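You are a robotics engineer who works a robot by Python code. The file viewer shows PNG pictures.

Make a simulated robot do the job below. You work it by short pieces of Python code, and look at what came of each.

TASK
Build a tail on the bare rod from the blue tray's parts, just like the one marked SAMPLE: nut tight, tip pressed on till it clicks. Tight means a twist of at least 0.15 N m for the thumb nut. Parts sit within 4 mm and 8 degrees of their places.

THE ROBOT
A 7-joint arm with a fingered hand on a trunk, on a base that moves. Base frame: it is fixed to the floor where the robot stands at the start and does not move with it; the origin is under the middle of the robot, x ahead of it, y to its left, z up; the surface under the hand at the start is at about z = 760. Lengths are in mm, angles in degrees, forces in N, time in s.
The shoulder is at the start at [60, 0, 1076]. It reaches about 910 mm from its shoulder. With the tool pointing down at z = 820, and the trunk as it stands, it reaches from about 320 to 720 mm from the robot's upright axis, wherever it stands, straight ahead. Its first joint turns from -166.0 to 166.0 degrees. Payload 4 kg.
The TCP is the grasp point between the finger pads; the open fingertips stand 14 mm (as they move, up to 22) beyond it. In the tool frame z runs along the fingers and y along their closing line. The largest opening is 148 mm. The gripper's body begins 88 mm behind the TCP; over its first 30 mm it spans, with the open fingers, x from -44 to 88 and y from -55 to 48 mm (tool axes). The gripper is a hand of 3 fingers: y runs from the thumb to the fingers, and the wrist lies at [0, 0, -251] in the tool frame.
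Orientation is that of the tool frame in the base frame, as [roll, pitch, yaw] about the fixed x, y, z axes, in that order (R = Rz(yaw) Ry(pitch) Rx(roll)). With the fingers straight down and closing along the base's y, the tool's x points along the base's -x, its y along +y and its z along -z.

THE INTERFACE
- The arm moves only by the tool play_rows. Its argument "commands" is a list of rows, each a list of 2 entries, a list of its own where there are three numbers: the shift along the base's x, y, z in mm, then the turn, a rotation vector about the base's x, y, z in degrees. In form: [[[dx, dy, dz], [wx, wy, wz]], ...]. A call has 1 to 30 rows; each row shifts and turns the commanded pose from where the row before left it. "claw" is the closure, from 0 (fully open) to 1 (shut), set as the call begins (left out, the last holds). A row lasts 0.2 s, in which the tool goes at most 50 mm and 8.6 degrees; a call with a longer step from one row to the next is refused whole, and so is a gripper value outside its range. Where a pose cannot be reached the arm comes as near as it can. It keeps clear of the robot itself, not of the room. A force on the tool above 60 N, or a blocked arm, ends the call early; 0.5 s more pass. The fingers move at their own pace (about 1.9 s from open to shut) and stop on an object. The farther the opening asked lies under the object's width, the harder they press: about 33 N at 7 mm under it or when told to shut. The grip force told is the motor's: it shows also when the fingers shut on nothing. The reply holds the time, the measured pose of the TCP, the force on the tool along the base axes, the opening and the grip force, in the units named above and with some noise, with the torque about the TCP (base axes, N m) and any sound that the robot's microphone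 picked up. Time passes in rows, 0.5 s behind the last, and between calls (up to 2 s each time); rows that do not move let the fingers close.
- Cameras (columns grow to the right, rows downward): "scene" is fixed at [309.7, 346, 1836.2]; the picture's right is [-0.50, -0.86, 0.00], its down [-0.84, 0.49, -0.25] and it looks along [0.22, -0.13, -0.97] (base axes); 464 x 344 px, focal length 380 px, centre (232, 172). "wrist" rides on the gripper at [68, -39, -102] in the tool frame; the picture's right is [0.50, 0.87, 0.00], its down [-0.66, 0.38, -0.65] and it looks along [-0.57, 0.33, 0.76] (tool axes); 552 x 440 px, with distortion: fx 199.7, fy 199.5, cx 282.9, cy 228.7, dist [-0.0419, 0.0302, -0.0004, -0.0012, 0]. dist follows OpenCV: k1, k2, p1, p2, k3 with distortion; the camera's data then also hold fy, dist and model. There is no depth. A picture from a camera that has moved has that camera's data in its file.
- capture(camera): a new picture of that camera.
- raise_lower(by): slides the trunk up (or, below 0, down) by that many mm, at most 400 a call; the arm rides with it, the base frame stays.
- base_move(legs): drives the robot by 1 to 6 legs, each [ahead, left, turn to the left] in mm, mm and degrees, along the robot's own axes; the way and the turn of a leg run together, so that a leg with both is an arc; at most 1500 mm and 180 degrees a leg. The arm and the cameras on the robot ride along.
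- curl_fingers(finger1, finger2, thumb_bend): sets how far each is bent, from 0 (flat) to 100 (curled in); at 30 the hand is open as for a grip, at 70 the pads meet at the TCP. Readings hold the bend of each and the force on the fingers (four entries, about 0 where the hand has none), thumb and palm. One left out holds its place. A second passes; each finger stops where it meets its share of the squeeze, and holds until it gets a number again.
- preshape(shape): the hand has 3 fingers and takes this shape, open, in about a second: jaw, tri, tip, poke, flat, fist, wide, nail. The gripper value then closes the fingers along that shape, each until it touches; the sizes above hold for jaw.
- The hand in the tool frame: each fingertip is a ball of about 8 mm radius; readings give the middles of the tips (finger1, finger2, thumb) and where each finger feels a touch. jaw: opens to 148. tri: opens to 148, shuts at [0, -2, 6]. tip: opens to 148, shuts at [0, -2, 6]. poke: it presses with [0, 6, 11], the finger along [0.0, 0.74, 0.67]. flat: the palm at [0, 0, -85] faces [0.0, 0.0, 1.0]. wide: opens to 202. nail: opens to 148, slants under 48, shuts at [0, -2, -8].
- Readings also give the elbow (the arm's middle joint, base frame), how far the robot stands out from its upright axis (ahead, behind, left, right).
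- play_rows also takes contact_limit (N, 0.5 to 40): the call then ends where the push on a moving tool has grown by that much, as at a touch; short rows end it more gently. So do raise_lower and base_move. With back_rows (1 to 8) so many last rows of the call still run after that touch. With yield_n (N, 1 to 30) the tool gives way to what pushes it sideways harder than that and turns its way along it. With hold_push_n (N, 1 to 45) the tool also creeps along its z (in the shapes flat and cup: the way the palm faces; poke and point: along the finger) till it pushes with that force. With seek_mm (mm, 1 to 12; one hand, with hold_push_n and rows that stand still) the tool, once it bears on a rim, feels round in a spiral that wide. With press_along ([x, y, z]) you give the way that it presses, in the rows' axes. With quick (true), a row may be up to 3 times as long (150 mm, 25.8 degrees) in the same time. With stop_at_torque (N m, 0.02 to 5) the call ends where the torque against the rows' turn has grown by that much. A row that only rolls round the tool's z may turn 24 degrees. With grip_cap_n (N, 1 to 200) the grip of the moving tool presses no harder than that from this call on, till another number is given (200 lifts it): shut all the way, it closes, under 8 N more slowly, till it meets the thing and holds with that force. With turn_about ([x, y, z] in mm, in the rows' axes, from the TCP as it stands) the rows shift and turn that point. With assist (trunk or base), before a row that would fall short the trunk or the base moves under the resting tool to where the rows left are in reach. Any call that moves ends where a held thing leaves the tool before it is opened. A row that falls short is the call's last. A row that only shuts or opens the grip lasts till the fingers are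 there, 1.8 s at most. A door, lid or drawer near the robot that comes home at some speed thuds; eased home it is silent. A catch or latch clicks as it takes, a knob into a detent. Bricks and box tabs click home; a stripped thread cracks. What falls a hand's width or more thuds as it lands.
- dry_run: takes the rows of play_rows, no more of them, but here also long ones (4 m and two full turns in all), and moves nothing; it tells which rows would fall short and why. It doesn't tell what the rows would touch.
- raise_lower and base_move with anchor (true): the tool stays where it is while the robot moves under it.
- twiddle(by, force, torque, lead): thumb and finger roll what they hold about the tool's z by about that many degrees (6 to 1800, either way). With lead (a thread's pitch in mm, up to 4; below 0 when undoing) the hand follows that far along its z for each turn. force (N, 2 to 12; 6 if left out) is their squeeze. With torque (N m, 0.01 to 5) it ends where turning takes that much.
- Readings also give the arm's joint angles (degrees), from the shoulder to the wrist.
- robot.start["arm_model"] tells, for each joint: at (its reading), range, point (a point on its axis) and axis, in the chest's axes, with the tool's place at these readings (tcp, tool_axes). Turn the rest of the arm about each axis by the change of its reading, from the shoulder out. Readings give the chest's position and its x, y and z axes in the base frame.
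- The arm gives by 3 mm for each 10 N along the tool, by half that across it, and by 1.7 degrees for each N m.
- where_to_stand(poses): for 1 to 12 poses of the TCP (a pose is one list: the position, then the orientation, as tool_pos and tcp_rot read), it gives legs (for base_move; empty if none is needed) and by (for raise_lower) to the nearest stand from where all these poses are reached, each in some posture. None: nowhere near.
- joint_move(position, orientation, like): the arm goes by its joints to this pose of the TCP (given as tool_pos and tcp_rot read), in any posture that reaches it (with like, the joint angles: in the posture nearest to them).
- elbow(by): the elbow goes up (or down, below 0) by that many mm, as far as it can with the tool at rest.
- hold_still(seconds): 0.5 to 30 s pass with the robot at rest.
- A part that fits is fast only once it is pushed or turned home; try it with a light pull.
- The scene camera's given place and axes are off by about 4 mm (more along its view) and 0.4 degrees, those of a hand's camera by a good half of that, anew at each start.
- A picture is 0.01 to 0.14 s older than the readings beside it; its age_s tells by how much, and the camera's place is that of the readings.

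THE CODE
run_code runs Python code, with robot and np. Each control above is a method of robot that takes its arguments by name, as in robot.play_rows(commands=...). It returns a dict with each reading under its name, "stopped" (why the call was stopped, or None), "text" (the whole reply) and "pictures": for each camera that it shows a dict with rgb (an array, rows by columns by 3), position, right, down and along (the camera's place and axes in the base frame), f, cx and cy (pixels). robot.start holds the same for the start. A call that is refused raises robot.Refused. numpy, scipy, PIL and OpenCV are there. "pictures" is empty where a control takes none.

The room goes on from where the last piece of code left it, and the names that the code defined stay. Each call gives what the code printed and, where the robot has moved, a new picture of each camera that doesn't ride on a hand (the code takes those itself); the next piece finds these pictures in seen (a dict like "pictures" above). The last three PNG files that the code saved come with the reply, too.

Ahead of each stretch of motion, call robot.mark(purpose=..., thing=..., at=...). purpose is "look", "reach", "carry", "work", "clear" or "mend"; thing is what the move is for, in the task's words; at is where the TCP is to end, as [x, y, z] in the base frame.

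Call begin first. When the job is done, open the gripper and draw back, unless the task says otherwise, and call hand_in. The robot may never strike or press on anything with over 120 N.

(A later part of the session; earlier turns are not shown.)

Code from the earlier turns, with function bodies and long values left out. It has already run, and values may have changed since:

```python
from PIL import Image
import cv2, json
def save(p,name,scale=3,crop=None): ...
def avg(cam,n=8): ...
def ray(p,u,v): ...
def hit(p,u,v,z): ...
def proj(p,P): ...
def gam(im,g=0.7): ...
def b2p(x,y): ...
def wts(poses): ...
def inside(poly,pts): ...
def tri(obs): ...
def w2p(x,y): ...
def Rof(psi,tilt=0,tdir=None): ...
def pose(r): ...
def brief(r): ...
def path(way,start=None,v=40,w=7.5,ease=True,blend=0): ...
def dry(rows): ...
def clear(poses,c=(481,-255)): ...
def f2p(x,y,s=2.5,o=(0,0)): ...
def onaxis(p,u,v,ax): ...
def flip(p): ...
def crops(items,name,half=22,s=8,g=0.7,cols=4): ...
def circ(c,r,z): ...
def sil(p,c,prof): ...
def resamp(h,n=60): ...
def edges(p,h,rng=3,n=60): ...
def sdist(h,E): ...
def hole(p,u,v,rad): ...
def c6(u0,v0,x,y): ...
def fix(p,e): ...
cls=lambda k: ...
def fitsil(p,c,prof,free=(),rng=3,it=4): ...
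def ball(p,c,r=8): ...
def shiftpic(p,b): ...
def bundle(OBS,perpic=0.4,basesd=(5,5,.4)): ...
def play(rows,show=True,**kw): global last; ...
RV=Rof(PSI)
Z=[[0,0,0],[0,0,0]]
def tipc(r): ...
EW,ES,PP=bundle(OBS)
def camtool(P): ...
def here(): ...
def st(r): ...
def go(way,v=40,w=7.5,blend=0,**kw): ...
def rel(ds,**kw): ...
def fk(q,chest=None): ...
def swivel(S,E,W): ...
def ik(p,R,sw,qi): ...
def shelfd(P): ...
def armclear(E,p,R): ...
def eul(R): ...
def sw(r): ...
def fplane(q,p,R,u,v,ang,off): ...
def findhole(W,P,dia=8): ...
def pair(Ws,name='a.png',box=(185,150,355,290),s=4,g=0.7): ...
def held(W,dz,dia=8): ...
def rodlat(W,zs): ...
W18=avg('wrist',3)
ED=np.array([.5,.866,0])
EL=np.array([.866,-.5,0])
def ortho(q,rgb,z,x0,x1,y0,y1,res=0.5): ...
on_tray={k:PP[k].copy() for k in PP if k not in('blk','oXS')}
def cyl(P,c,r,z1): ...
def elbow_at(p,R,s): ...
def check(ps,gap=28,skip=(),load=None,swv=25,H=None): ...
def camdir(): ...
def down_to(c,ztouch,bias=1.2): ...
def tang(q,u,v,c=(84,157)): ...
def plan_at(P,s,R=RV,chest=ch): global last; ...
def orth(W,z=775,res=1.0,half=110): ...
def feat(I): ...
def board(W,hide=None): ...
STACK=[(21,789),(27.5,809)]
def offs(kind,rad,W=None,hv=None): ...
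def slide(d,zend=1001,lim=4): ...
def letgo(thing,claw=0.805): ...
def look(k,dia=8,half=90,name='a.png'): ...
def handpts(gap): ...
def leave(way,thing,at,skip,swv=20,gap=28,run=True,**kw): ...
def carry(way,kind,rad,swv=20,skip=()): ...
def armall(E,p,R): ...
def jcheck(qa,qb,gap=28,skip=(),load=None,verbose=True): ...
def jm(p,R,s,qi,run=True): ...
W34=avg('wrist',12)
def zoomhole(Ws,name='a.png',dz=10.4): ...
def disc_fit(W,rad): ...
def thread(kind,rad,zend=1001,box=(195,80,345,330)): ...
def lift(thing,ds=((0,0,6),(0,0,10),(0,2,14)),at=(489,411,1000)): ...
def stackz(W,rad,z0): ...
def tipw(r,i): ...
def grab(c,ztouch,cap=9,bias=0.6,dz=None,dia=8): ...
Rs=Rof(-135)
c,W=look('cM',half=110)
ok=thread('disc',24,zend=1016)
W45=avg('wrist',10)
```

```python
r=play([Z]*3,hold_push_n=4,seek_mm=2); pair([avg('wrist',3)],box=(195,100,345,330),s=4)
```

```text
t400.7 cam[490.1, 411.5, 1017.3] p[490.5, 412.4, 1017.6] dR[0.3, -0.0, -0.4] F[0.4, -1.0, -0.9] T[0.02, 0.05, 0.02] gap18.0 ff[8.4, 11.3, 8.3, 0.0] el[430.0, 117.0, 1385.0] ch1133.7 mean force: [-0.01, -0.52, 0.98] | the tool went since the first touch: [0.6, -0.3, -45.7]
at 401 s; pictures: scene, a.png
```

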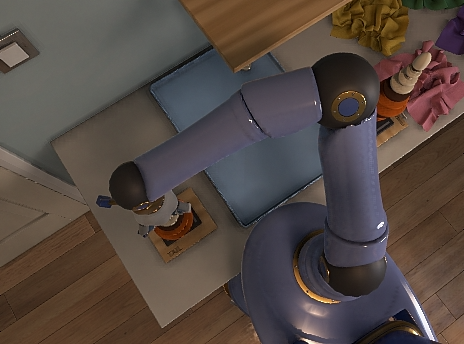

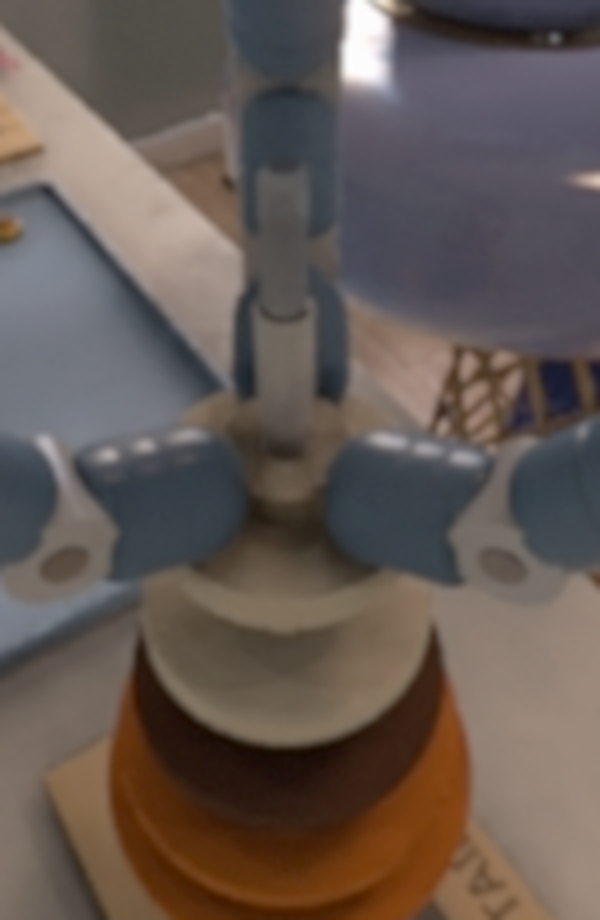

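```python
Wl=letgo('middle cream disc'); pair([Wl],'b.png',box=(185,130,355,360),s=4); STACK.append((24,1024)); print('hub top',stackz(Wl,23.3,1024))
leave([([510,340,1095],RV),([550,140,955],RV)],'last blue spacer',[841,-60,786],('s8',),swv=-50)
last=robot.raise_lower(by=-56); print(st(last),sw(last))
Rd=Rof(-130,12,tdir=-10)
jm([630,20,797],Rd,-112,[70,100,90,110,-100,90,110],run=False)
for s in(-95,-110):
  for P in([630,20,797],[700,-10,793],[780,-45,792],[841,-60,792],[841,-60,786]):
    P=np.array(P,float); E,L=elbow_at(P,Rd,s); print(s,P,E.round(),round(L),armall(E,P,Rd),ik(P,Rd,s,np.array([60,100,90,90,-100,90,100.]))[0].round())
```

```text
t401.9 cam[490.1, 411.5, 1016.9] p[490.6, 412.5, 1017.3] dR[0.3, -0.1, -0.4] F[0.0, 0.3, -0.9] T[-0.01, -0.01, 0.02] gap27.6 ff[0.0, 0.0, 0.0, 0.0] el[430.0, 117.0, 1385.0] ch1133.7 mean force: [-0.13, -0.08, -0.18]
hub top [1.0236e+03 2.2500e+01 3.0000e-01]
12 {'rod': 9}
t404.7 cam[547.9, 141.4, 955.9] p[548.2, 142.2, 956.2] dR[0.1, -0.1, 0.2] F[-0.2, 0.6, 0.0] T[-0.02, 0.02, 0.0] gap28.4 ff[0.0, 0.0, 0.0, 0.0] el[346.0, -79.0, 1332.0] ch1133.4 
swivel -54 shelf 60.0
t405.9 cam[548.7, 141.6, 899.5] p[548.1, 142.5, 900.7] dR[0.1, -0.1, 0.2] F[0.6, -0.1, -0.2] T[-0.01, 0.03, 0.01] gap28.4 ff[0.1, 0.1, 0.0, 0.0] el[345.0, -79.0, 1277.0] ch1077.5  -54
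arm {'shelf': np.float64(38.0), 'sample': 86, 'rod': 243, 'hand-shelf': 85} hand {}
-95 [630.  20. 797.] [ 316. -163. 1036.] 393 {'shelf': np.float64(54.0), 'sample': 88, 'rod': 301} [  77.   97.   88.  120. -106.   85.  113.]
-95 [700. -10. 793.] [ 357. -146. 1037.] 469 {'shelf': np.float64(16.0), 'sample': 67, 'rod': 301} [  70.   97.   89.  103. -105.   82.  103.]
-95 [780. -45. 792.] [ 412. -112. 1041.] 556 {'shelf': np.float64(15.0), 'sample': 67, 'rod': 301} [  59.   96.   91.   79. -103.   80.   90.]
-95 [841. -60. 792.] [ 464.  -63. 1047.] 619 {'shelf': np.float64(12.0), 'sample': 101, 'rod': 297} [  47.   96.   93.   55. -100.   78.   79.]
-95 [841. -60. 786.] [ 465.  -63. 1044.] 619 {'shelf': np.float64(17.0), 'sample': 101, 'rod': 297} [  46.   96.   93.   55. -100.   77.   79.]
-110 [630.  20. 797.] [ 315. -147.  968.] 393 {'shelf': np.float64(54.0), 'sample': 87, 'rod': 301} [  77.  110.   96.  120. -114.   97.  108.]
-110 [700. -10. 793.] [ 357. -132.  977.] 469 {'shelf': np.float64(16.0), 'sample': 67, 'rod': 301} [  69.  108.   99.  103. -114.   93.   99.]
-110 [780. -45. 792.] [ 413. -101.  995.] 556 {'shelf': np.float64(15.0), 'sample': 68, 'rod': 301} [  58.  106.  103.   79. -114.   89.   87.]
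-110 [841. -60. 792.] [ 465.  -56. 1016.] 619 {'shelf': np.float64(15.0), 'sample': 102, 'rod': 295} [  45.  102.  106.   55. -113.   84.   77.]
-110 [841. -60. 786.] [ 465.  -55. 1013.] 619 {'shelf': np.float64(21.0), 'sample': 102, 'rod': 295} [  45.  103.  106.   55. -113.   84.   77.]
at 406 s; pictures: scene, b.png
```

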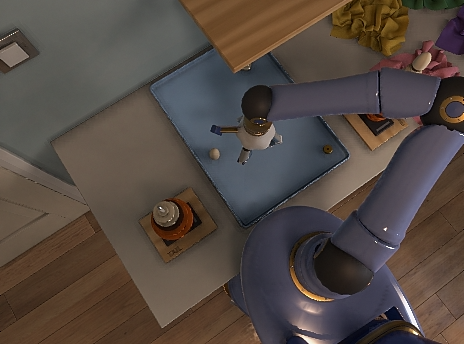

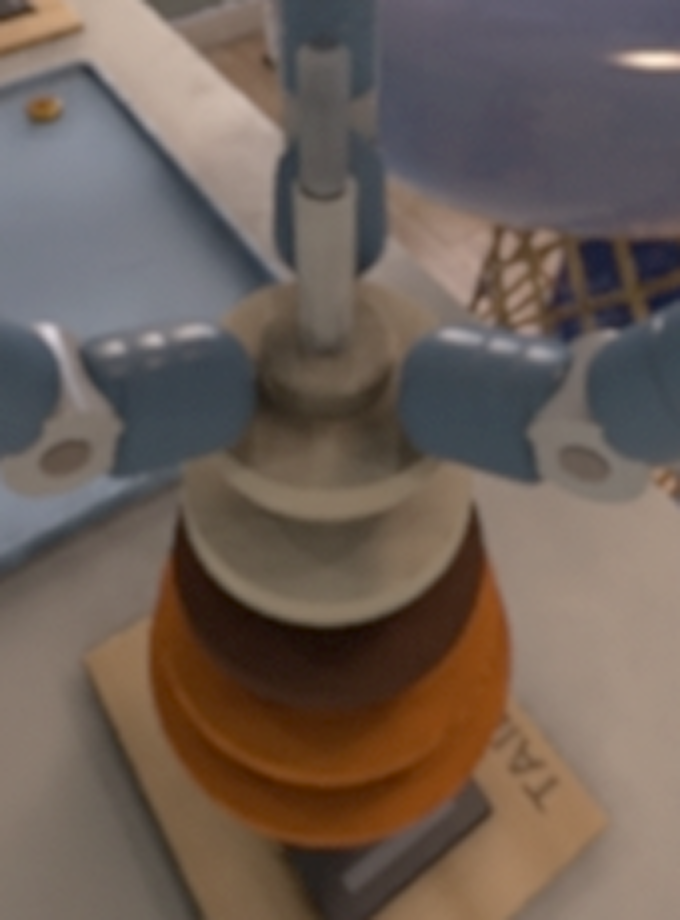

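```python
S=avg('scene',4); save(S,'s.png',3); W=avg('wrist',3); Image.fromarray(cv2.resize(gam(flip(W),.7),None,fx=2,fy=2,interpolation=cv2.INTER_CUBIC)).save('w.png')
print(here()[0])
```

```text
[548.70924531 141.61054438 899.52690711]
at 406 s; pictures: s.png, w.png
```

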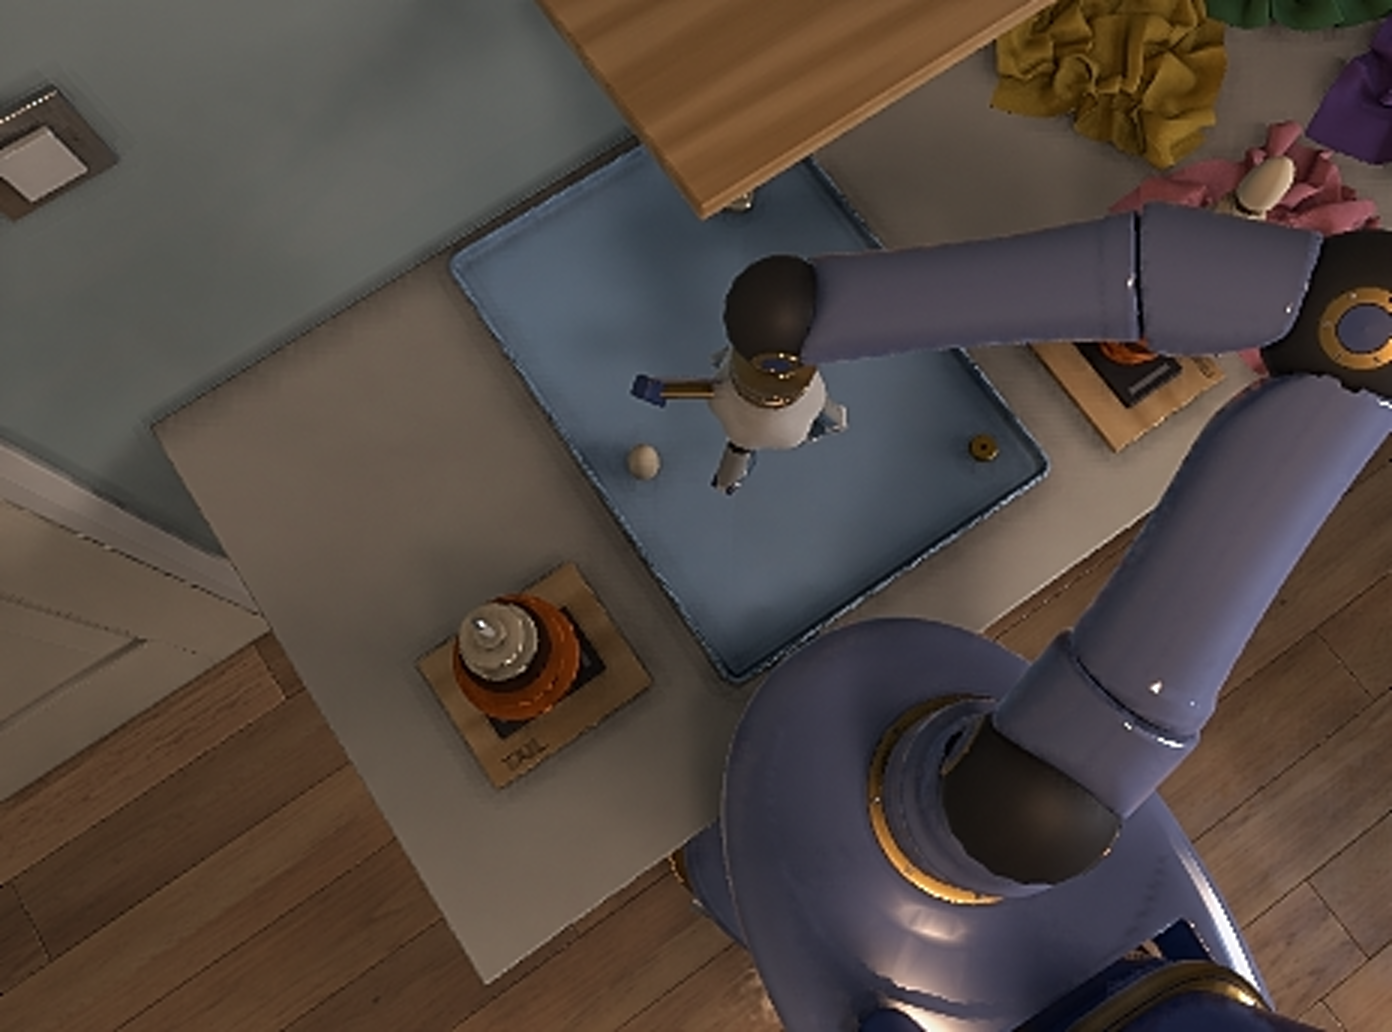

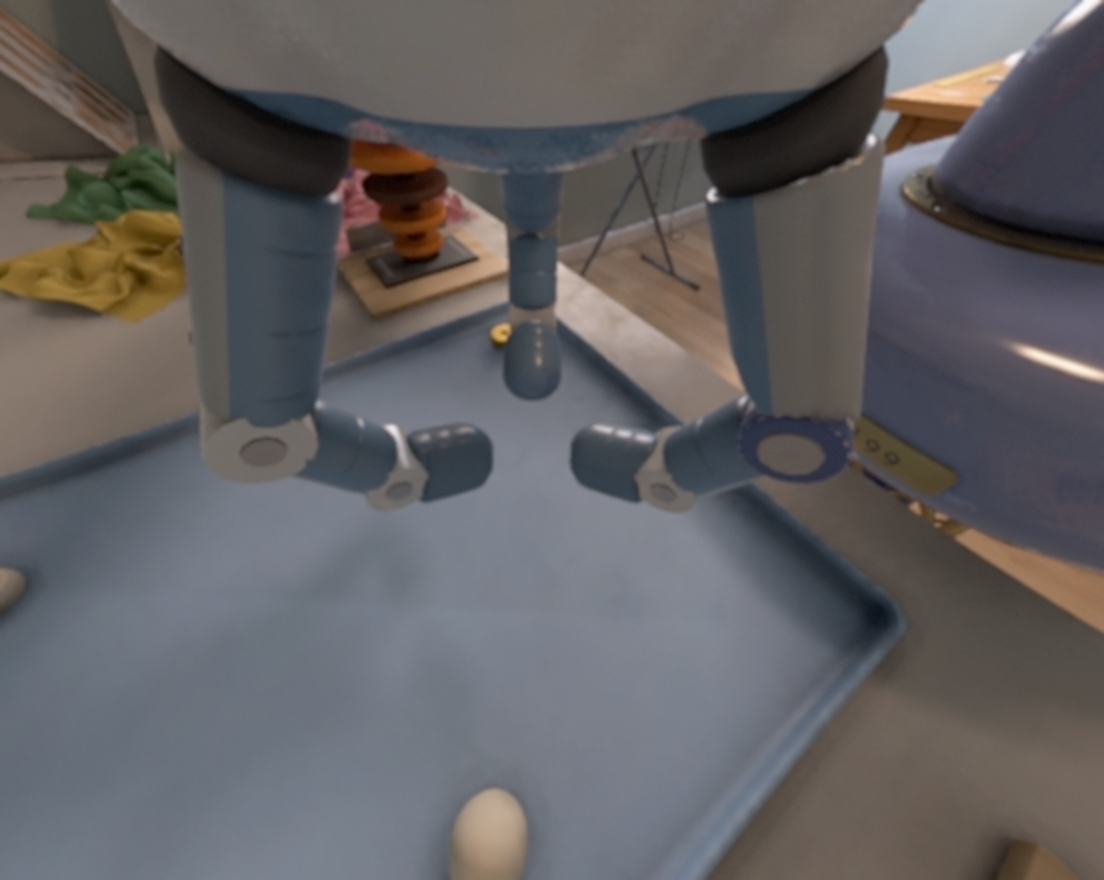

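```python
Rd=Rof(-130,12,tdir=-10)
robot.mark(purpose='reach',thing='last spacer',at=[841,-60,790])
jm([630,20,797],Rd,-112,[70,100,90,110,-100,90,110])
print(here()[0])
```

```text
arm {'shelf': np.float64(38.0), 'sample': 86, 'rod': 243, 'hand-shelf': 85} hand {}
t408.0 cam[629.3, 18.3, 796.2] p[629.8, 19.0, 797.1] dR[-1.0, -12.0, -9.8] F[-0.1, 0.0, 0.5] T[0.02, -0.02, -0.01] gap28.4 ff[0.1, 0.0, 0.1, 0.0] el[313.0, -152.0, 984.0] ch1079.1  [77.4, 107.1, 94.2, 120.0, -112.1, 94.2, 109.2] -107 {'shelf': np.float64(55.0), 'sample': 87, 'rod': 301}
[629.34842955  18.31482646 796.19130957]
at 408 s; pictures: scene
```

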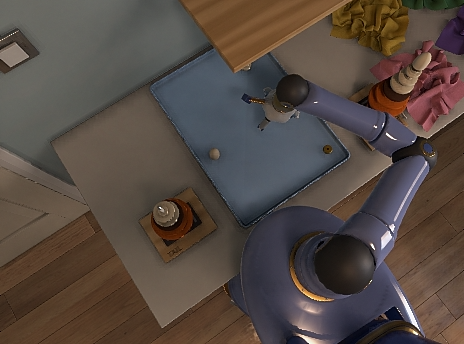

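```python
r=robot.curl_fingers(finger1=50); last=r; print(st(r)); print(r['fingertips'],r['bend'],r.get('shape'))
p,R=here()
for i in range(3): print(i,(R@np.array(r['fingertips'][i])).round(1),(p+R@np.array(r['fingertips'][i])).round(1))
W=avg('wrist',3); Image.fromarray(cv2.resize(gam(flip(W),.7),None,fx=2,fy=2,interpolation=cv2.INTER_CUBIC)).save('w.png')
for P in [(700,-10,793),(780,-45,792),(841,-60,792),(841,-60,786)]:
    for s in (-90,-100,-110):
        E,L=elbow_at(np.array(P,float),Rd,s); print(P,s,round(L),E.round(),armall(E,np.array(P,float),Rd))
```

```text
t409.3 cam[629.4, 18.6, 796.4] p[630.0, 19.3, 797.3] dR[-1.1, -12.0, -9.8] F[0.2, -0.1, 1.0] T[-0.01, 0.0, 0.02] gap33.9 ff[0.0, 0.0, 0.0, 0.0] el[313.0, -152.0, 984.0] ch1079.1 mean force: [0.0, -0.14, -0.12]
[[29.1, 16.8, -1.0], [-19.2, 10.5, -8.4], [-0.2, -22.8, -9.3]] [58.0, 67.0, 56.0] fingers
0 [32.2 -5.6  8. ] [661.6  13.1 804.4]
1 [-15.9 -16.2   5.9] [613.6   2.4 802.3]
2 [-9.7 21.6  6.6] [619.7  40.3 803. ]
(700, -10, 793) -90 470 [ 358. -147. 1058.] {'shelf': np.float64(16.0), 'sample': 70, 'rod': 301}
(700, -10, 793) -100 470 [ 356. -142. 1017.] {'shelf': np.float64(16.0), 'sample': 67, 'rod': 301}
(700, -10, 793) -110 470 [ 357. -131.  978.] {'shelf': np.float64(16.0), 'sample': 68, 'rod': 301}
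(780, -45, 792) -90 557 [ 413. -113. 1058.] {'shelf': np.float64(11.0), 'sample': 70, 'rod': 301}
(780, -45, 792) -100 557 [ 412. -109. 1026.] {'shelf': np.float64(15.0), 'sample': 68, 'rod': 301}
(780, -45, 792) -110 557 [ 412. -101.  996.] {'shelf': np.float64(15.0), 'sample': 69, 'rod': 301}
(841, -60, 792) -90 619 [ 465.  -63. 1058.] {'shelf': np.float64(8.0), 'sample': 103, 'rod': 298}
(841, -60, 792) -100 619 [ 464.  -61. 1037.] {'shelf': np.float64(15.0), 'sample': 102, 'rod': 297}
(841, -60, 792) -110 619 [ 465.  -56. 1017.] {'shelf': np.float64(15.0), 'sample': 103, 'rod': 296}
(841, -60, 786) -90 620 [ 465.  -63. 1055.] {'shelf': np.float64(13.0), 'sample': 103, 'rod': 298}
(841, -60, 786) -100 620 [ 464.  -60. 1034.] {'shelf': np.float64(21.0), 'sample': 102, 'rod': 297}
(841, -60, 786) -110 620 [ 465.  -55. 1014.] {'shelf': np.float64(21.0), 'sample': 103, 'rod': 296}
at 409 s; pictures: scene, w.png
```

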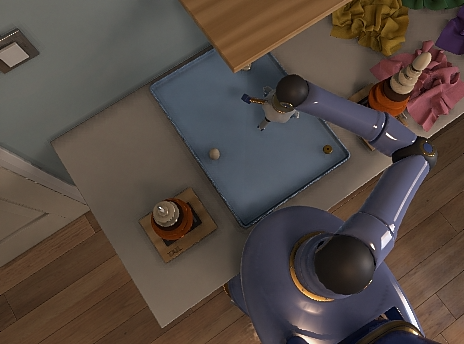

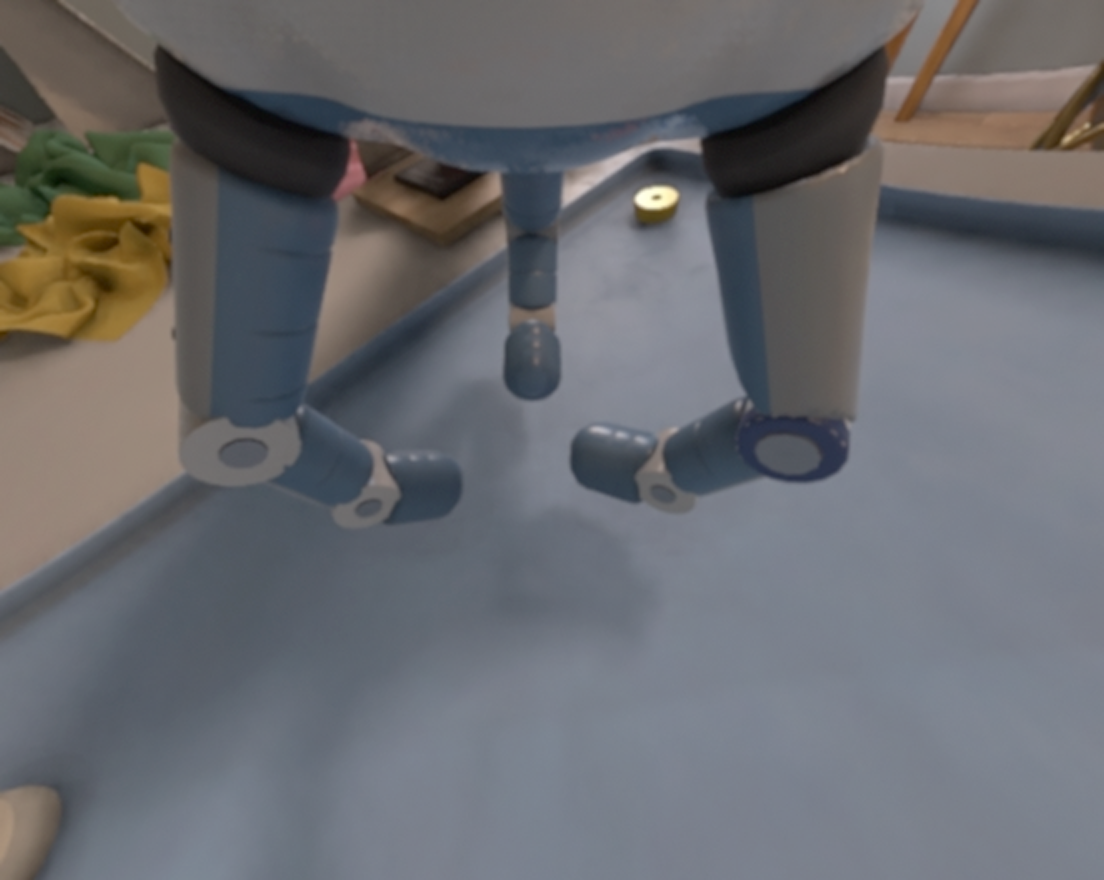

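```python
c=robot.capture(camera='wrist'); print({k:v for k,v in c.items() if k not in('pictures',)})
print(r['text'])
```

```text
{'stopped': None, 'text': 'taken', 'taken': ''}
t: 409.3
tool_pos: [630.0, 19.3, 797.3]
tcp_rot: [173.9, -10.2, 20.7]
ft_force: [0.2, -0.1, 1.0]
mean force: [0.0, -0.14, -0.12]
wrist_torque: [-0.01, 0.0, 0.02]
finger_gap: 33.9
gripper_force: 0.1
shape: fingers
bend: [58.0, 67.0, 56.0]
finger forces: [0.0, 0.0, 0.1, 0.0, 0.0, 0.0]
fingertips: [[29.1, 16.8, -1.0], [-19.2, 10.5, -8.4], [-0.2, -22.8, -9.3]]
joint angles: [77.3, 107.0, 94.2, 120.0, -112.2, 94.2, 109.3]
elbow: [313.1, -152.5, 983.9]
trunk travel left (down, up): [-513.0, 77.0]
robot x, y, heading: [145.7, 156.1, 0.1]
stands out: [549.0, 323.0, 326.0, 386.0]
chest position: [147.4, 155.5, 1079.1]
chest axes: [[1.0, -0.0006, 0.0], [0.0006, 1.0, 0.0], [0.0, 0.0, 1.0]]
at 409 s; pictures: none, as the robot has not moved
```

```python
r=go([([690,-12,793],Rd),([735,-32,793],Rd)],v=35); print(sw(r),armall(r['elbow'],*here()),r['fingertips'],r['bend'])
p,R=here()
for i in range(3): print(i,(R@np.array(r['fingertips'][i])).round(1),(p+R@np.array(r['fingertips'][i])).round(1))
W=avg('wrist',3); Image.fromarray(cv2.resize(gam(flip(W),.7),None,fx=2,fy=2,interpolation=cv2.INTER_CUBIC)).save('w.png')
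```

```text
t410.8 cam[737.2, -30.5, 793.4] p[735.9, -30.7, 794.5] dR[-1.1, -11.9, -9.8] F[-0.6, 0.1, 0.1] T[0.04, 0.03, 0.05] gap44.8 ff[0.0, 0.0, 0.0, 0.1] el[379.0, -131.0, 1030.0] ch1078.6 
-98 {'shelf': np.float64(14.0), 'sample': 64, 'rod': 301} [[37.7, 22.1, 5.7], [-19.2, 10.5, -8.4], [-0.2, -22.8, -9.3]] [50.0, 67.0, 56.0]
0 [43.2 -7.8  3.5] [780.4 -38.3 796.9]
1 [-15.9 -16.2   5.9] [721.3 -46.7 799.3]
2 [-9.7 21.6  6.7] [727.5  -8.8 800.1]
at 411 s; pictures: scene, w.png
```

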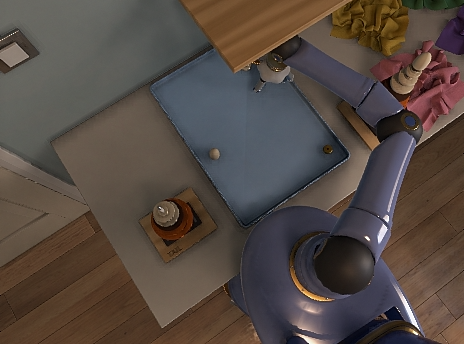

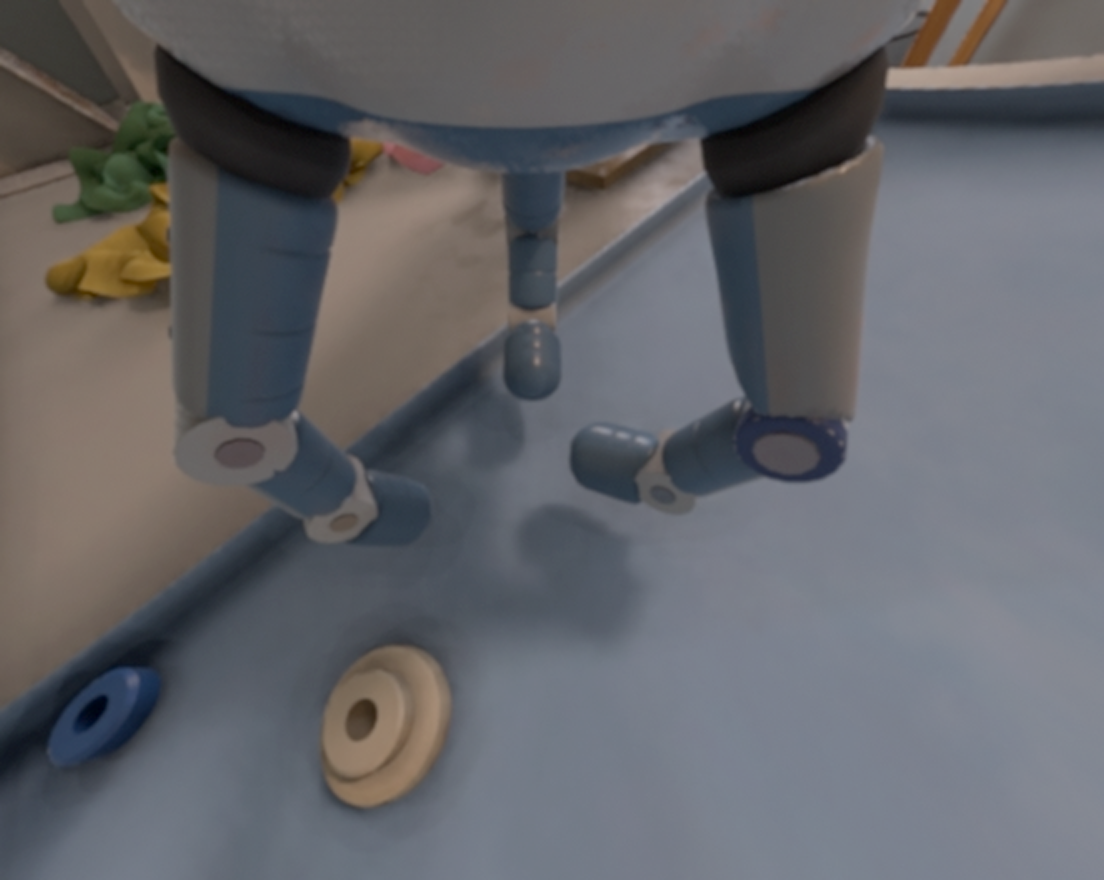

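```python
q=fix(W,EW)
def unf(x,y): return 551-(x+.5)/2+.5, 439-(y+.5)/2+.5
print('s8',hit(q,*unf(92,713),774.7).round(1),'cS',hit(q,*unf(360,719),784.7).round(1))
for x,y in[(0,715),(100,645),(200,572),(300,497),(400,415),(480,350),(600,258)]: print(hit(q,*unf(x,y),778).round(1))
for x,y in[(0,775),(170,645),(260,560)]: print('floor edge',hit(q,*unf(x,y),764.7).round(1))
crops([(W,*unf(100,713)),(W,*unf(380,719))],'a.png',half=50,s=6,cols=2)
print([ (j['range']) for j in robot.start['arm_model']['joints']] if 'joints' in robot.start['arm_model'] else robot.start['arm_model'])
print(r['joint angles'])
```

```text
s8 [889.4 -67.9 774.7] cS [819.2  -4.3 784.7]
[908.  -86.1 778. ]
[884.2 -86.4 778. ]
[851.9 -86.9 778. ]
[811.5 -87.6 778. ]
[762.5 -91.5 778. ]
[716.8 -95.1 778. ]
[635.2 -99.  778. ]
floor edge [920.5 -78.3 764.7]
floor edge [875.6 -79.4 764.7]
floor edge [839.6 -86.1 764.7]
{'at': [14.67, -4.22, -13.82, 129.55, -1.24, 54.56, -117.73], 'range': [[-164.0, 164.0], [-84.0, 118.0], [-147.0, 147.0], [2.0, 147.0], [-164.0, 164.0], [-115.0, 115.0], [-172.0, 172.0]], 'point': [[60.0, 0.0, -161.7], [60.0, 0.0, 0.2], [52.8, 1.8, 100.9], [68.0, -11.2, 338.5], [161.0, -61.0, 308.2], [319.6, -144.3, 180.7], [319.6, -144.3, 110.7]], 'axis': [[0.0, 0.0, -1.0], [0.2533, 0.9674, 0.0], [-0.0712, 0.0186, 0.9973], [0.4764, 0.8791, 0.0176], [0.7211, -0.3791, -0.5799], [0.4654, 0.8851, 0.0], [0.0, 0.0, -1.0]], 'slides': [False, False, False, False, False, False, False], 'tcp': [319.6, -144.3, -70.0], 'tool_axes': [[-1.0, 0.0, 0.0], [0.0, 1.0, 0.0], [0.0, 0.0, -1.0]]}
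[65.4, 98.7, 92.4, 92.1, -105.6, 83.2, 96.4]
at 411 s; pictures: a.png
```

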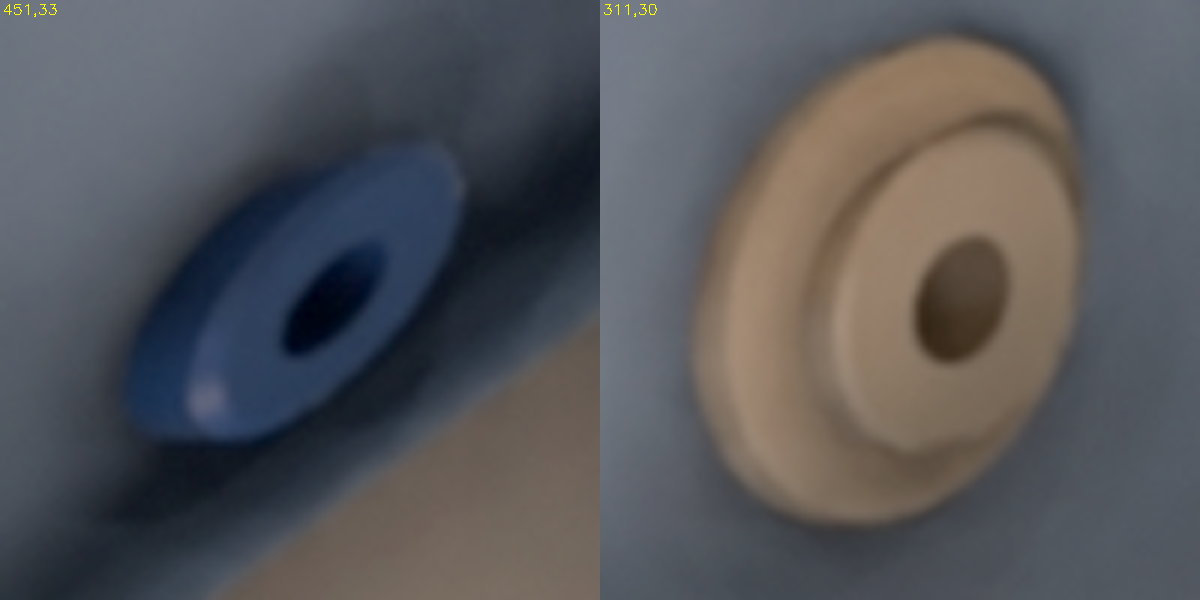

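```python
p,R=camtool(W)
def onplane(x,y,dirv,off):
    u=np.array(dirv,float); u/=np.linalg.norm(u); n=np.array([-u[1],u[0],0]); o=R.T@(q['position']-p); 
    if n@o<0: n=-n
    d=R.T@ray(q,*unf(x,y)); t=(off-n@o)/(n@d); P=o+t*d; return round(P@u,1),round(P[2],1)
for off in(8,11):
    print(off,'f1',onplane(343,522,(37.7,22.1,0),off),onplane(238,453,(37.7,22.1,0),off),'f2',onplane(662,495,(-19.2,10.5,0),off),onplane(792,455,(-19.2,10.5,0),off))
```

```text
8 f1 (np.float64(56.3), np.float64(-13.3)) (np.float64(62.8), np.float64(-46.1)) f2 (np.float64(-72.9), np.float64(-91.4)) (np.float64(-75.9), np.float64(-97.5))
11 f1 (np.float64(55.4), np.float64(-17.6)) (np.float64(61.6), np.float64(-48.8)) f2 (np.float64(-67.8), np.float64(-82.8)) (np.float64(-73.0), np.float64(-93.7))
at 411 s; pictures: none, as the robot has not moved
```

```python
def hp1():
    out=[]
    for a in(30.4,150,-90):
        e=np.array([np.cos(np.radians(a)),np.sin(np.radians(a))]); t=22
        J=np.array([(t,-8.5,8),(t+20,-18,10),(t*.45+49,-47,13),(42,-88,14)]) if a!=30.4 else np.array([(43.7,5.7,8),(56,-15,10),(63,-47,13),(42,-88,14)])
        for i in range(3):
            for s in(0,.25,.5,.75): r_,z,k=J[i]*(1-s)+J[i+1]*s; out.append([*(e*r_),z,k])
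    out+=[[68,-39,-102,28],[0,0,-125,40]]; return np.array(out)
H1=hp1(); T1=np.array([37.7,22.1,5.7])
def rimd(P):
    yin=-82+(P[:,0]-889)*0.06
    d1=np.hypot(np.maximum(np.maximum(P[:,1]-yin,yin-5-P[:,1]),0),np.maximum(P[:,2]-778.5,0))
    d2=np.hypot(np.maximum(912-P[:,0],0),np.maximum(P[:,2]-778.5,0)); return np.minimum(d1,d2)
CS=np.array([819.2,-4.3]); S8=np.array([889.,-68,774.7])
for psi in(-130,-140,-150,-160):
  for tl in(12,9):
    R_=Rof(psi,tl,tdir=-10); o=R_@T1; out=[]
    for sp in(S8[:2],(860,-62),(820,-58),(780,-52),(745,-45)):
        p_=np.r_[sp,781.7]-o; P=p_+H1[:,:3]@R_.T; k=H1[:,3]
        out.append((round((rimd(P)-k).min()),round((np.minimum(cyl(P,CS,18,777),cyl(P,CS,11,785))-k).min())))
        if sp is not None and len(out)==1: p0=p_; xm=(P[:,0]+k).max(); zl=(P[12:,2]-k[12:]).min()
    E,L=elbow_at(p0,R_,-98); print(psi,tl,p0.round(),'L',round(L),'xmax',round(xm),'low',round(zl),out,armall(E,p0,R_))
```

```text
-130 12 [846. -60. 778.] L 625 xmax 910 low 776 [(0, 0), (3, 3), (6, 28), (12, 36), (19, 56)] {'shelf': np.float64(25.0), 'sample': 107, 'rod': 296}
-130 9 [846. -60. 780.] L 637 xmax 913 low 779 [(3, 3), (6, 5), (9, 28), (14, 35), (21, 56)] {'shelf': np.float64(20.0), 'sample': 123, 'rod': 291}
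-140 12 [848. -53. 778.] L 624 xmax 914 low 776 [(4, 1), (9, -4), (15, 24), (22, 36), (30, 57)] {'shelf': np.float64(25.0), 'sample': 109, 'rod': 295}
-140 9 [848. -53. 781.] L 636 xmax 920 low 779 [(6, 4), (12, -2), (17, 24), (24, 36), (32, 57)] {'shelf': np.float64(19.0), 'sample': 126, 'rod': 290}
-150 12 [851. -46. 779.] L 625 xmax 925 low 776 [(6, 10), (14, -5), (20, 16), (28, 36), (36, 58)] {'shelf': np.float64(24.0), 'sample': 113, 'rod': 294}
-150 9 [851. -46. 781.] L 637 xmax 930 low 779 [(6, 12), (14, -4), (20, 17), (27, 36), (36, 58)] {'shelf': np.float64(19.0), 'sample': 130, 'rod': 289}
-160 12 [855. -40. 779.] L 627 xmax 935 low 776 [(6, 17), (13, -5), (19, 9), (27, 36), (35, 59)] {'shelf': np.float64(23.0), 'sample': 119, 'rod': 292}
-160 9 [855. -40. 781.] L 640 xmax 940 low 779 [(6, 18), (13, -3), (19, 10), (27, 36), (35, 59)] {'shelf': np.float64(18.0), 'sample': 137, 'rod': 286}
at 411 s; pictures: none, as the robot has not moved
```

```python
r=robot.elbow(by=-40); last=r; print(st(r),sw(r))
Rd2=Rof(-135,9,tdir=-10); o=Rd2@T1; ph=np.r_[S8[:2],788.5]-o; print(ph)
r=go([([800,-55,788],Rd2)],v=35,contact_limit=None) if False else go([([800,-55,788],Rd2)],v=35)
print(sw(r),armall(r['elbow'],*here()))
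W=avg('wrist',3); c,uv=findhole(W,S8,8); print(c.round(1)); Image.fromarray(cv2.resize(gam(flip(W),.7),None,fx=2,fy=2,interpolation=cv2.INTER_CUBIC)).save('w.png')
```

```text
t411.6 cam[734.5, -31.4, 793.0] p[735.7, -30.9, 794.0] dR[-0.9, -11.9, -10.4] F[0.6, -0.4, 0.8] T[-0.05, -0.02, -0.02] gap45.3 ff[0.0, 0.0, 0.0, 0.0] el[378.0, -121.0, 988.0] ch1079.8  -109
[846.5140794  -56.34869417 787.3237249 ]
t412.9 cam[801.4, -54.8, 787.0] p[801.3, -55.5, 788.5] dR[-0.4, -9.1, -14.6] F[-0.4, -0.4, -0.9] T[0.01, -0.03, 0.01] gap45.3 ff[0.1, 0.0, 0.0, 0.0] el[441.0, -86.0, 1022.0] ch1077.4 
-103 {'shelf': np.float64(18.0), 'sample': 78, 'rod': 301}
[887.2 -67.3 774.7]
at 413 s; pictures: scene, w.png
```

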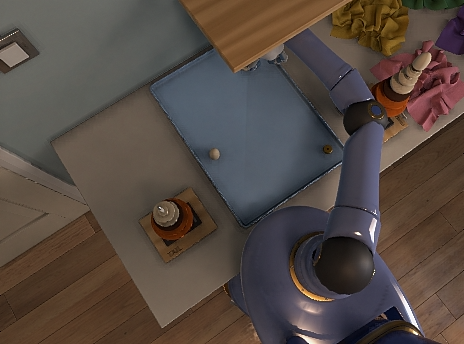

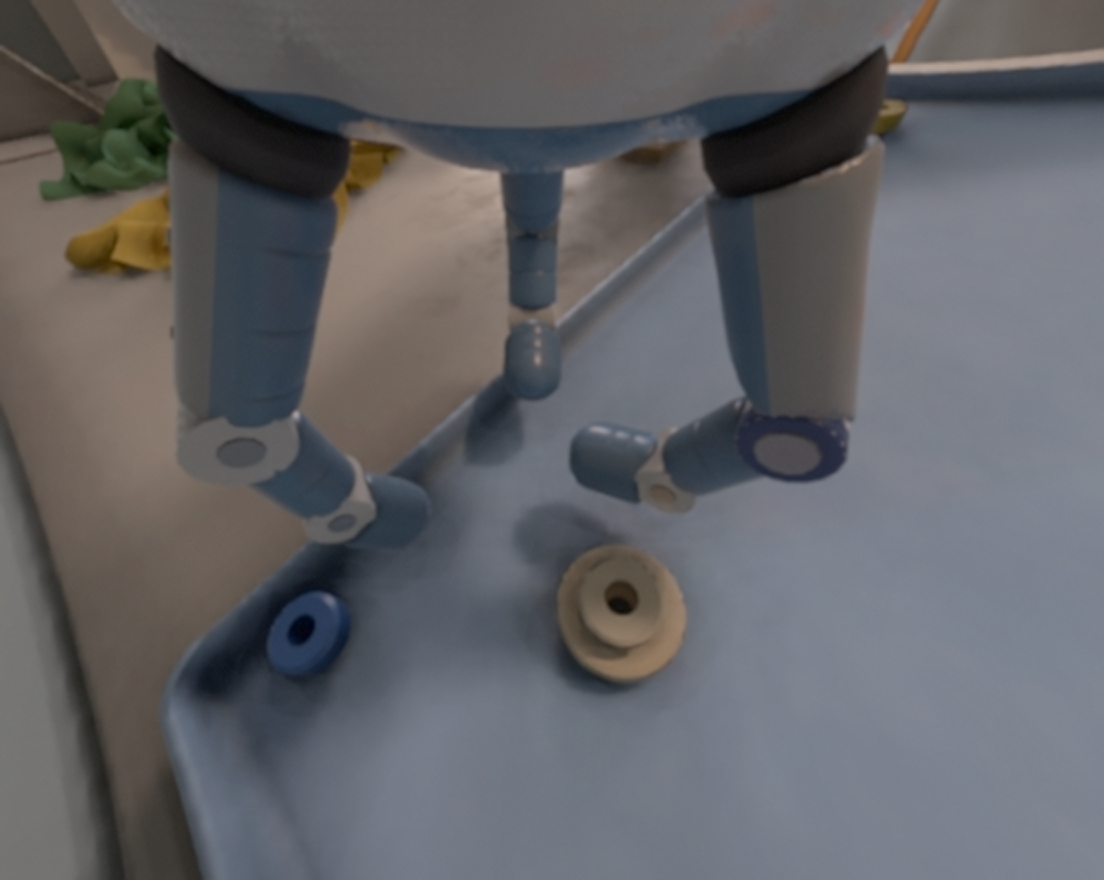

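```python
q=fix(W,EW)
wl=[hit(q,*unf(x,y),761).round() for x,y in[(5,420),(55,580),(118,850)]]; print(wl)
S8=c.copy(); CS=findhole(W,[819,-4,784.7],8)[0]; print('cS',CS.round(1)); on_tray['cS']=CS.copy(); CS=CS[:2]
assert min(a[0] for a in wl)>925
ph=np.r_[S8[:2],787.5]-o
r=go([(ph,Rd2)],v=20,contact_limit=4); print(sw(r),armall(r['elbow'],*here()),tipw(r,0).round(1))
W=avg('wrist',3); Image.fromarray(cv2.resize(gam(flip(W),.7),None,fx=2,fy=2,interpolation=cv2.INTER_CUBIC)).save('w.png')
```

```text
[array([ 962., -293.,  761.]), array([ 953., -165.,  761.]), array([946., -63., 761.])]
cS [818.   -4.4 784.7]
t415.1 cam[844.1, -56.2, 787.0] p[845.0, -54.4, 787.4] dR[-0.3, -9.1, -15.1] F[0.3, -0.4, 0.1] T[0.02, 0.04, -0.05] gap45.3 ff[0.0, 0.0, 0.0, 0.0] el[481.0, -41.0, 1040.0] ch1077.4 
-102 {'shelf': np.float64(16.0), 'sample': 121, 'rod': 292} [887.8 -68.  787.9]
at 415 s; pictures: scene, w.png
```

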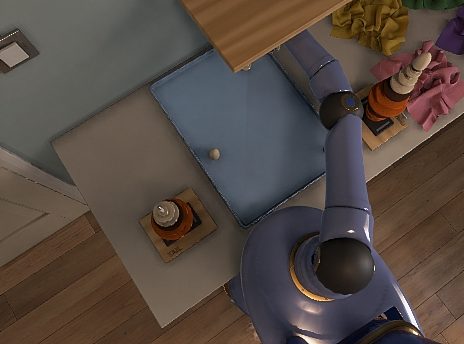

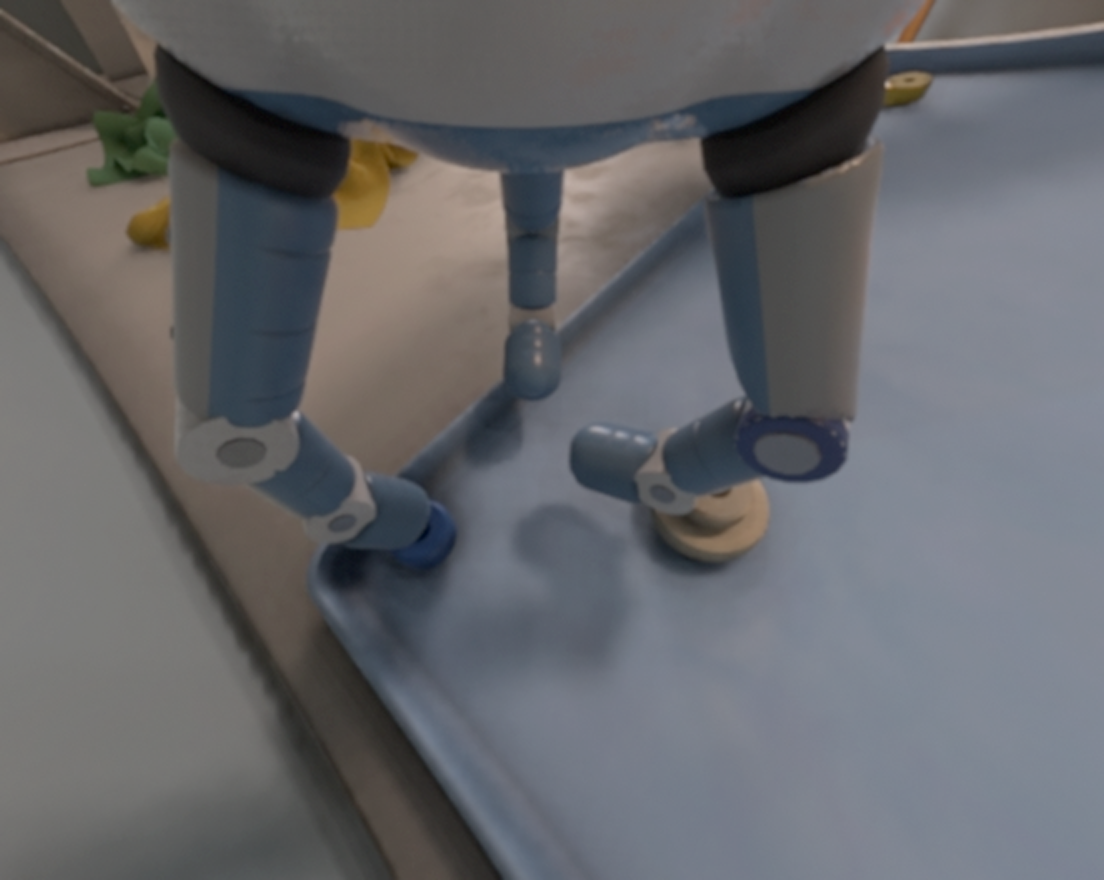

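```python
robot.mark(purpose='work',thing='last spacer (slide it out of the corner)',at=[720,-28,781])
r=rel([(0,0.3,-2.5)]*4,contact_limit=2); print(r['finger forces'],r.get('touch'),tipw(r,0).round(1),[tipw(r,i).round(1) for i in(1,2)])
W=avg('wrist',3); pair([W],box=(120,150,400,330),s=4)
```

```text
t416.5 cam[845.0, -54.2, 781.5] p[844.7, -54.7, 782.2] dR[-0.4, -9.2, -15.1] F[-0.1, -0.8, 1.0] T[-0.01, -0.07, -0.04] gap45.8 ff[2.6, 0.0, 0.0, 0.0] el[481.0, -38.0, 1028.0] ch1079.1 stopped in row 4: the force on the tool changed by as much as was asked; the commanded pose now lies on the row's line, as far along as the tool got
[2.6, 0.0, 0.0, 0.0, 0.0, 0.0] [[41.9, 17.3, 14.8], None, None] [888.4 -65.6 782.7] [array([828. , -69.1, 787.7]), array([837.6, -32. , 789.1])]
at 417 s; pictures: scene, a.png
```

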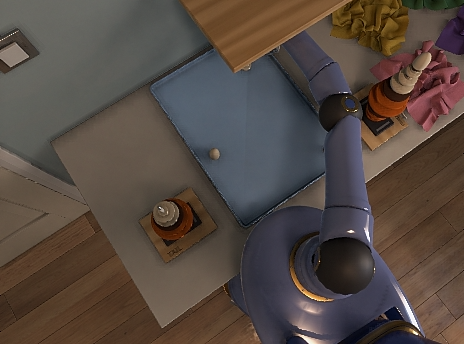

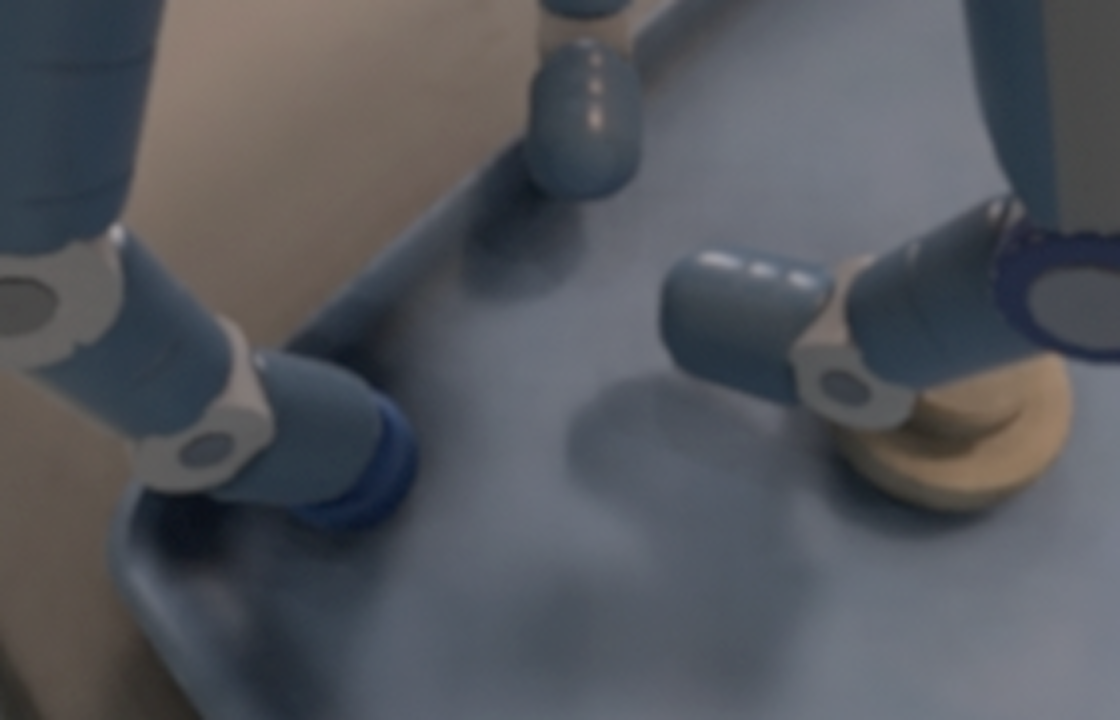

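```python
r=rel([(-4,0,0),(-8,0,0)]+[(-10,-0.2,0)]*3,hold_push_n=3,press_along=[0,0,-1]); print(r['finger forces'],r.get('touch'),tipw(r,0).round(1),sw(r))
W=avg('wrist',3); pair([W],box=(120,150,400,330),s=4)
```

```text
t418.0 cam[802.5, -55.5, 782.4] p[803.5, -54.6, 781.4] dR[-0.2, -9.0, -15.2] F[-0.6, 0.3, 3.5] T[0.14, 0.07, -0.01] gap46.3 ff[0.0, 0.0, 3.4, 0.0] el[441.0, -84.0, 1023.0] ch1079.1 
[0.0, 0.0, 0.0, 0.1, 3.4, 0.0] [None, None, [-2.9, -46.0, -6.2]] [846.2 -68.6 783.5] -103
at 418 s; pictures: scene, a.png
```

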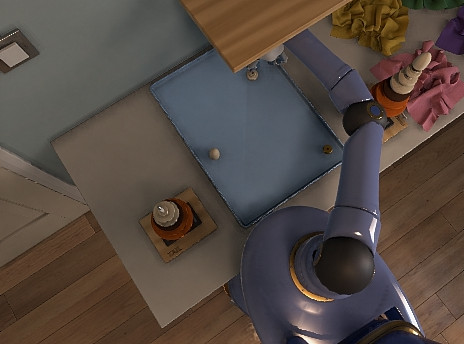

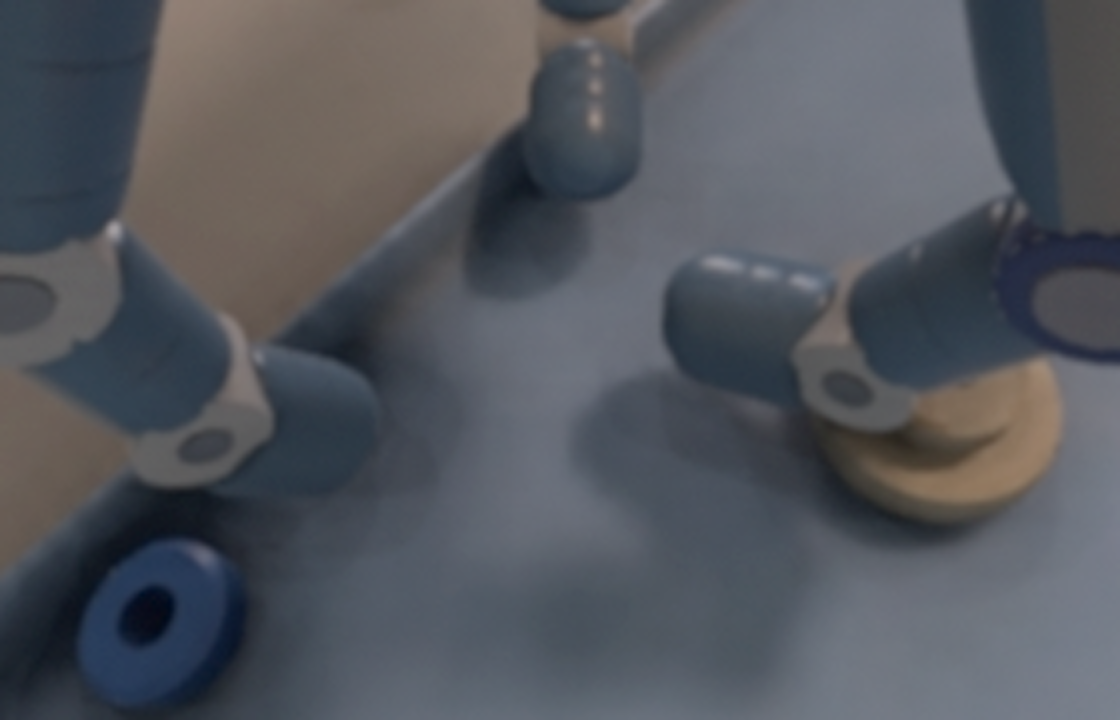

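```python
q=fix(W,EW); u,v=551-(120+146/4),439-(150+616/4); S8=findhole(W,hit(q,u,v,774.7),8)[0]; print('s8',S8.round(1))
robot.mark(purpose='mend',thing='small cream disc (slide it out of the way)',at=[745,-22,782])
r=rel([(-5,3,0)]+[(-11,6.2,0)]*4+[(-7,4,0)],hold_push_n=2.5,press_along=[0,0,-1]); print(r['finger forces'],r.get('touch'),sw(r))
W=avg('wrist',3); Image.fromarray(cv2.resize(gam(flip(W),.7),None,fx=2,fy=2,interpolation=cv2.INTER_CUBIC)).save('w.png')
```

```text
s8 [880.9 -68.6 774.7]
t419.9 cam[746.0, -24.2, 780.4] p[747.0, -24.5, 782.1] dR[-0.3, -9.1, -15.2] F[0.1, -0.2, 2.7] T[0.11, 0.04, -0.03] gap45.9 ff[0.0, 0.1, 3.2, 0.0] el[400.0, -116.0, 1016.0] ch1079.1 
[0.0, 0.1, 0.0, 0.1, 3.2, 0.0] [None, None, [-2.2, -44.1, -5.8]] -101
at 420 s; pictures: scene, w.png
```

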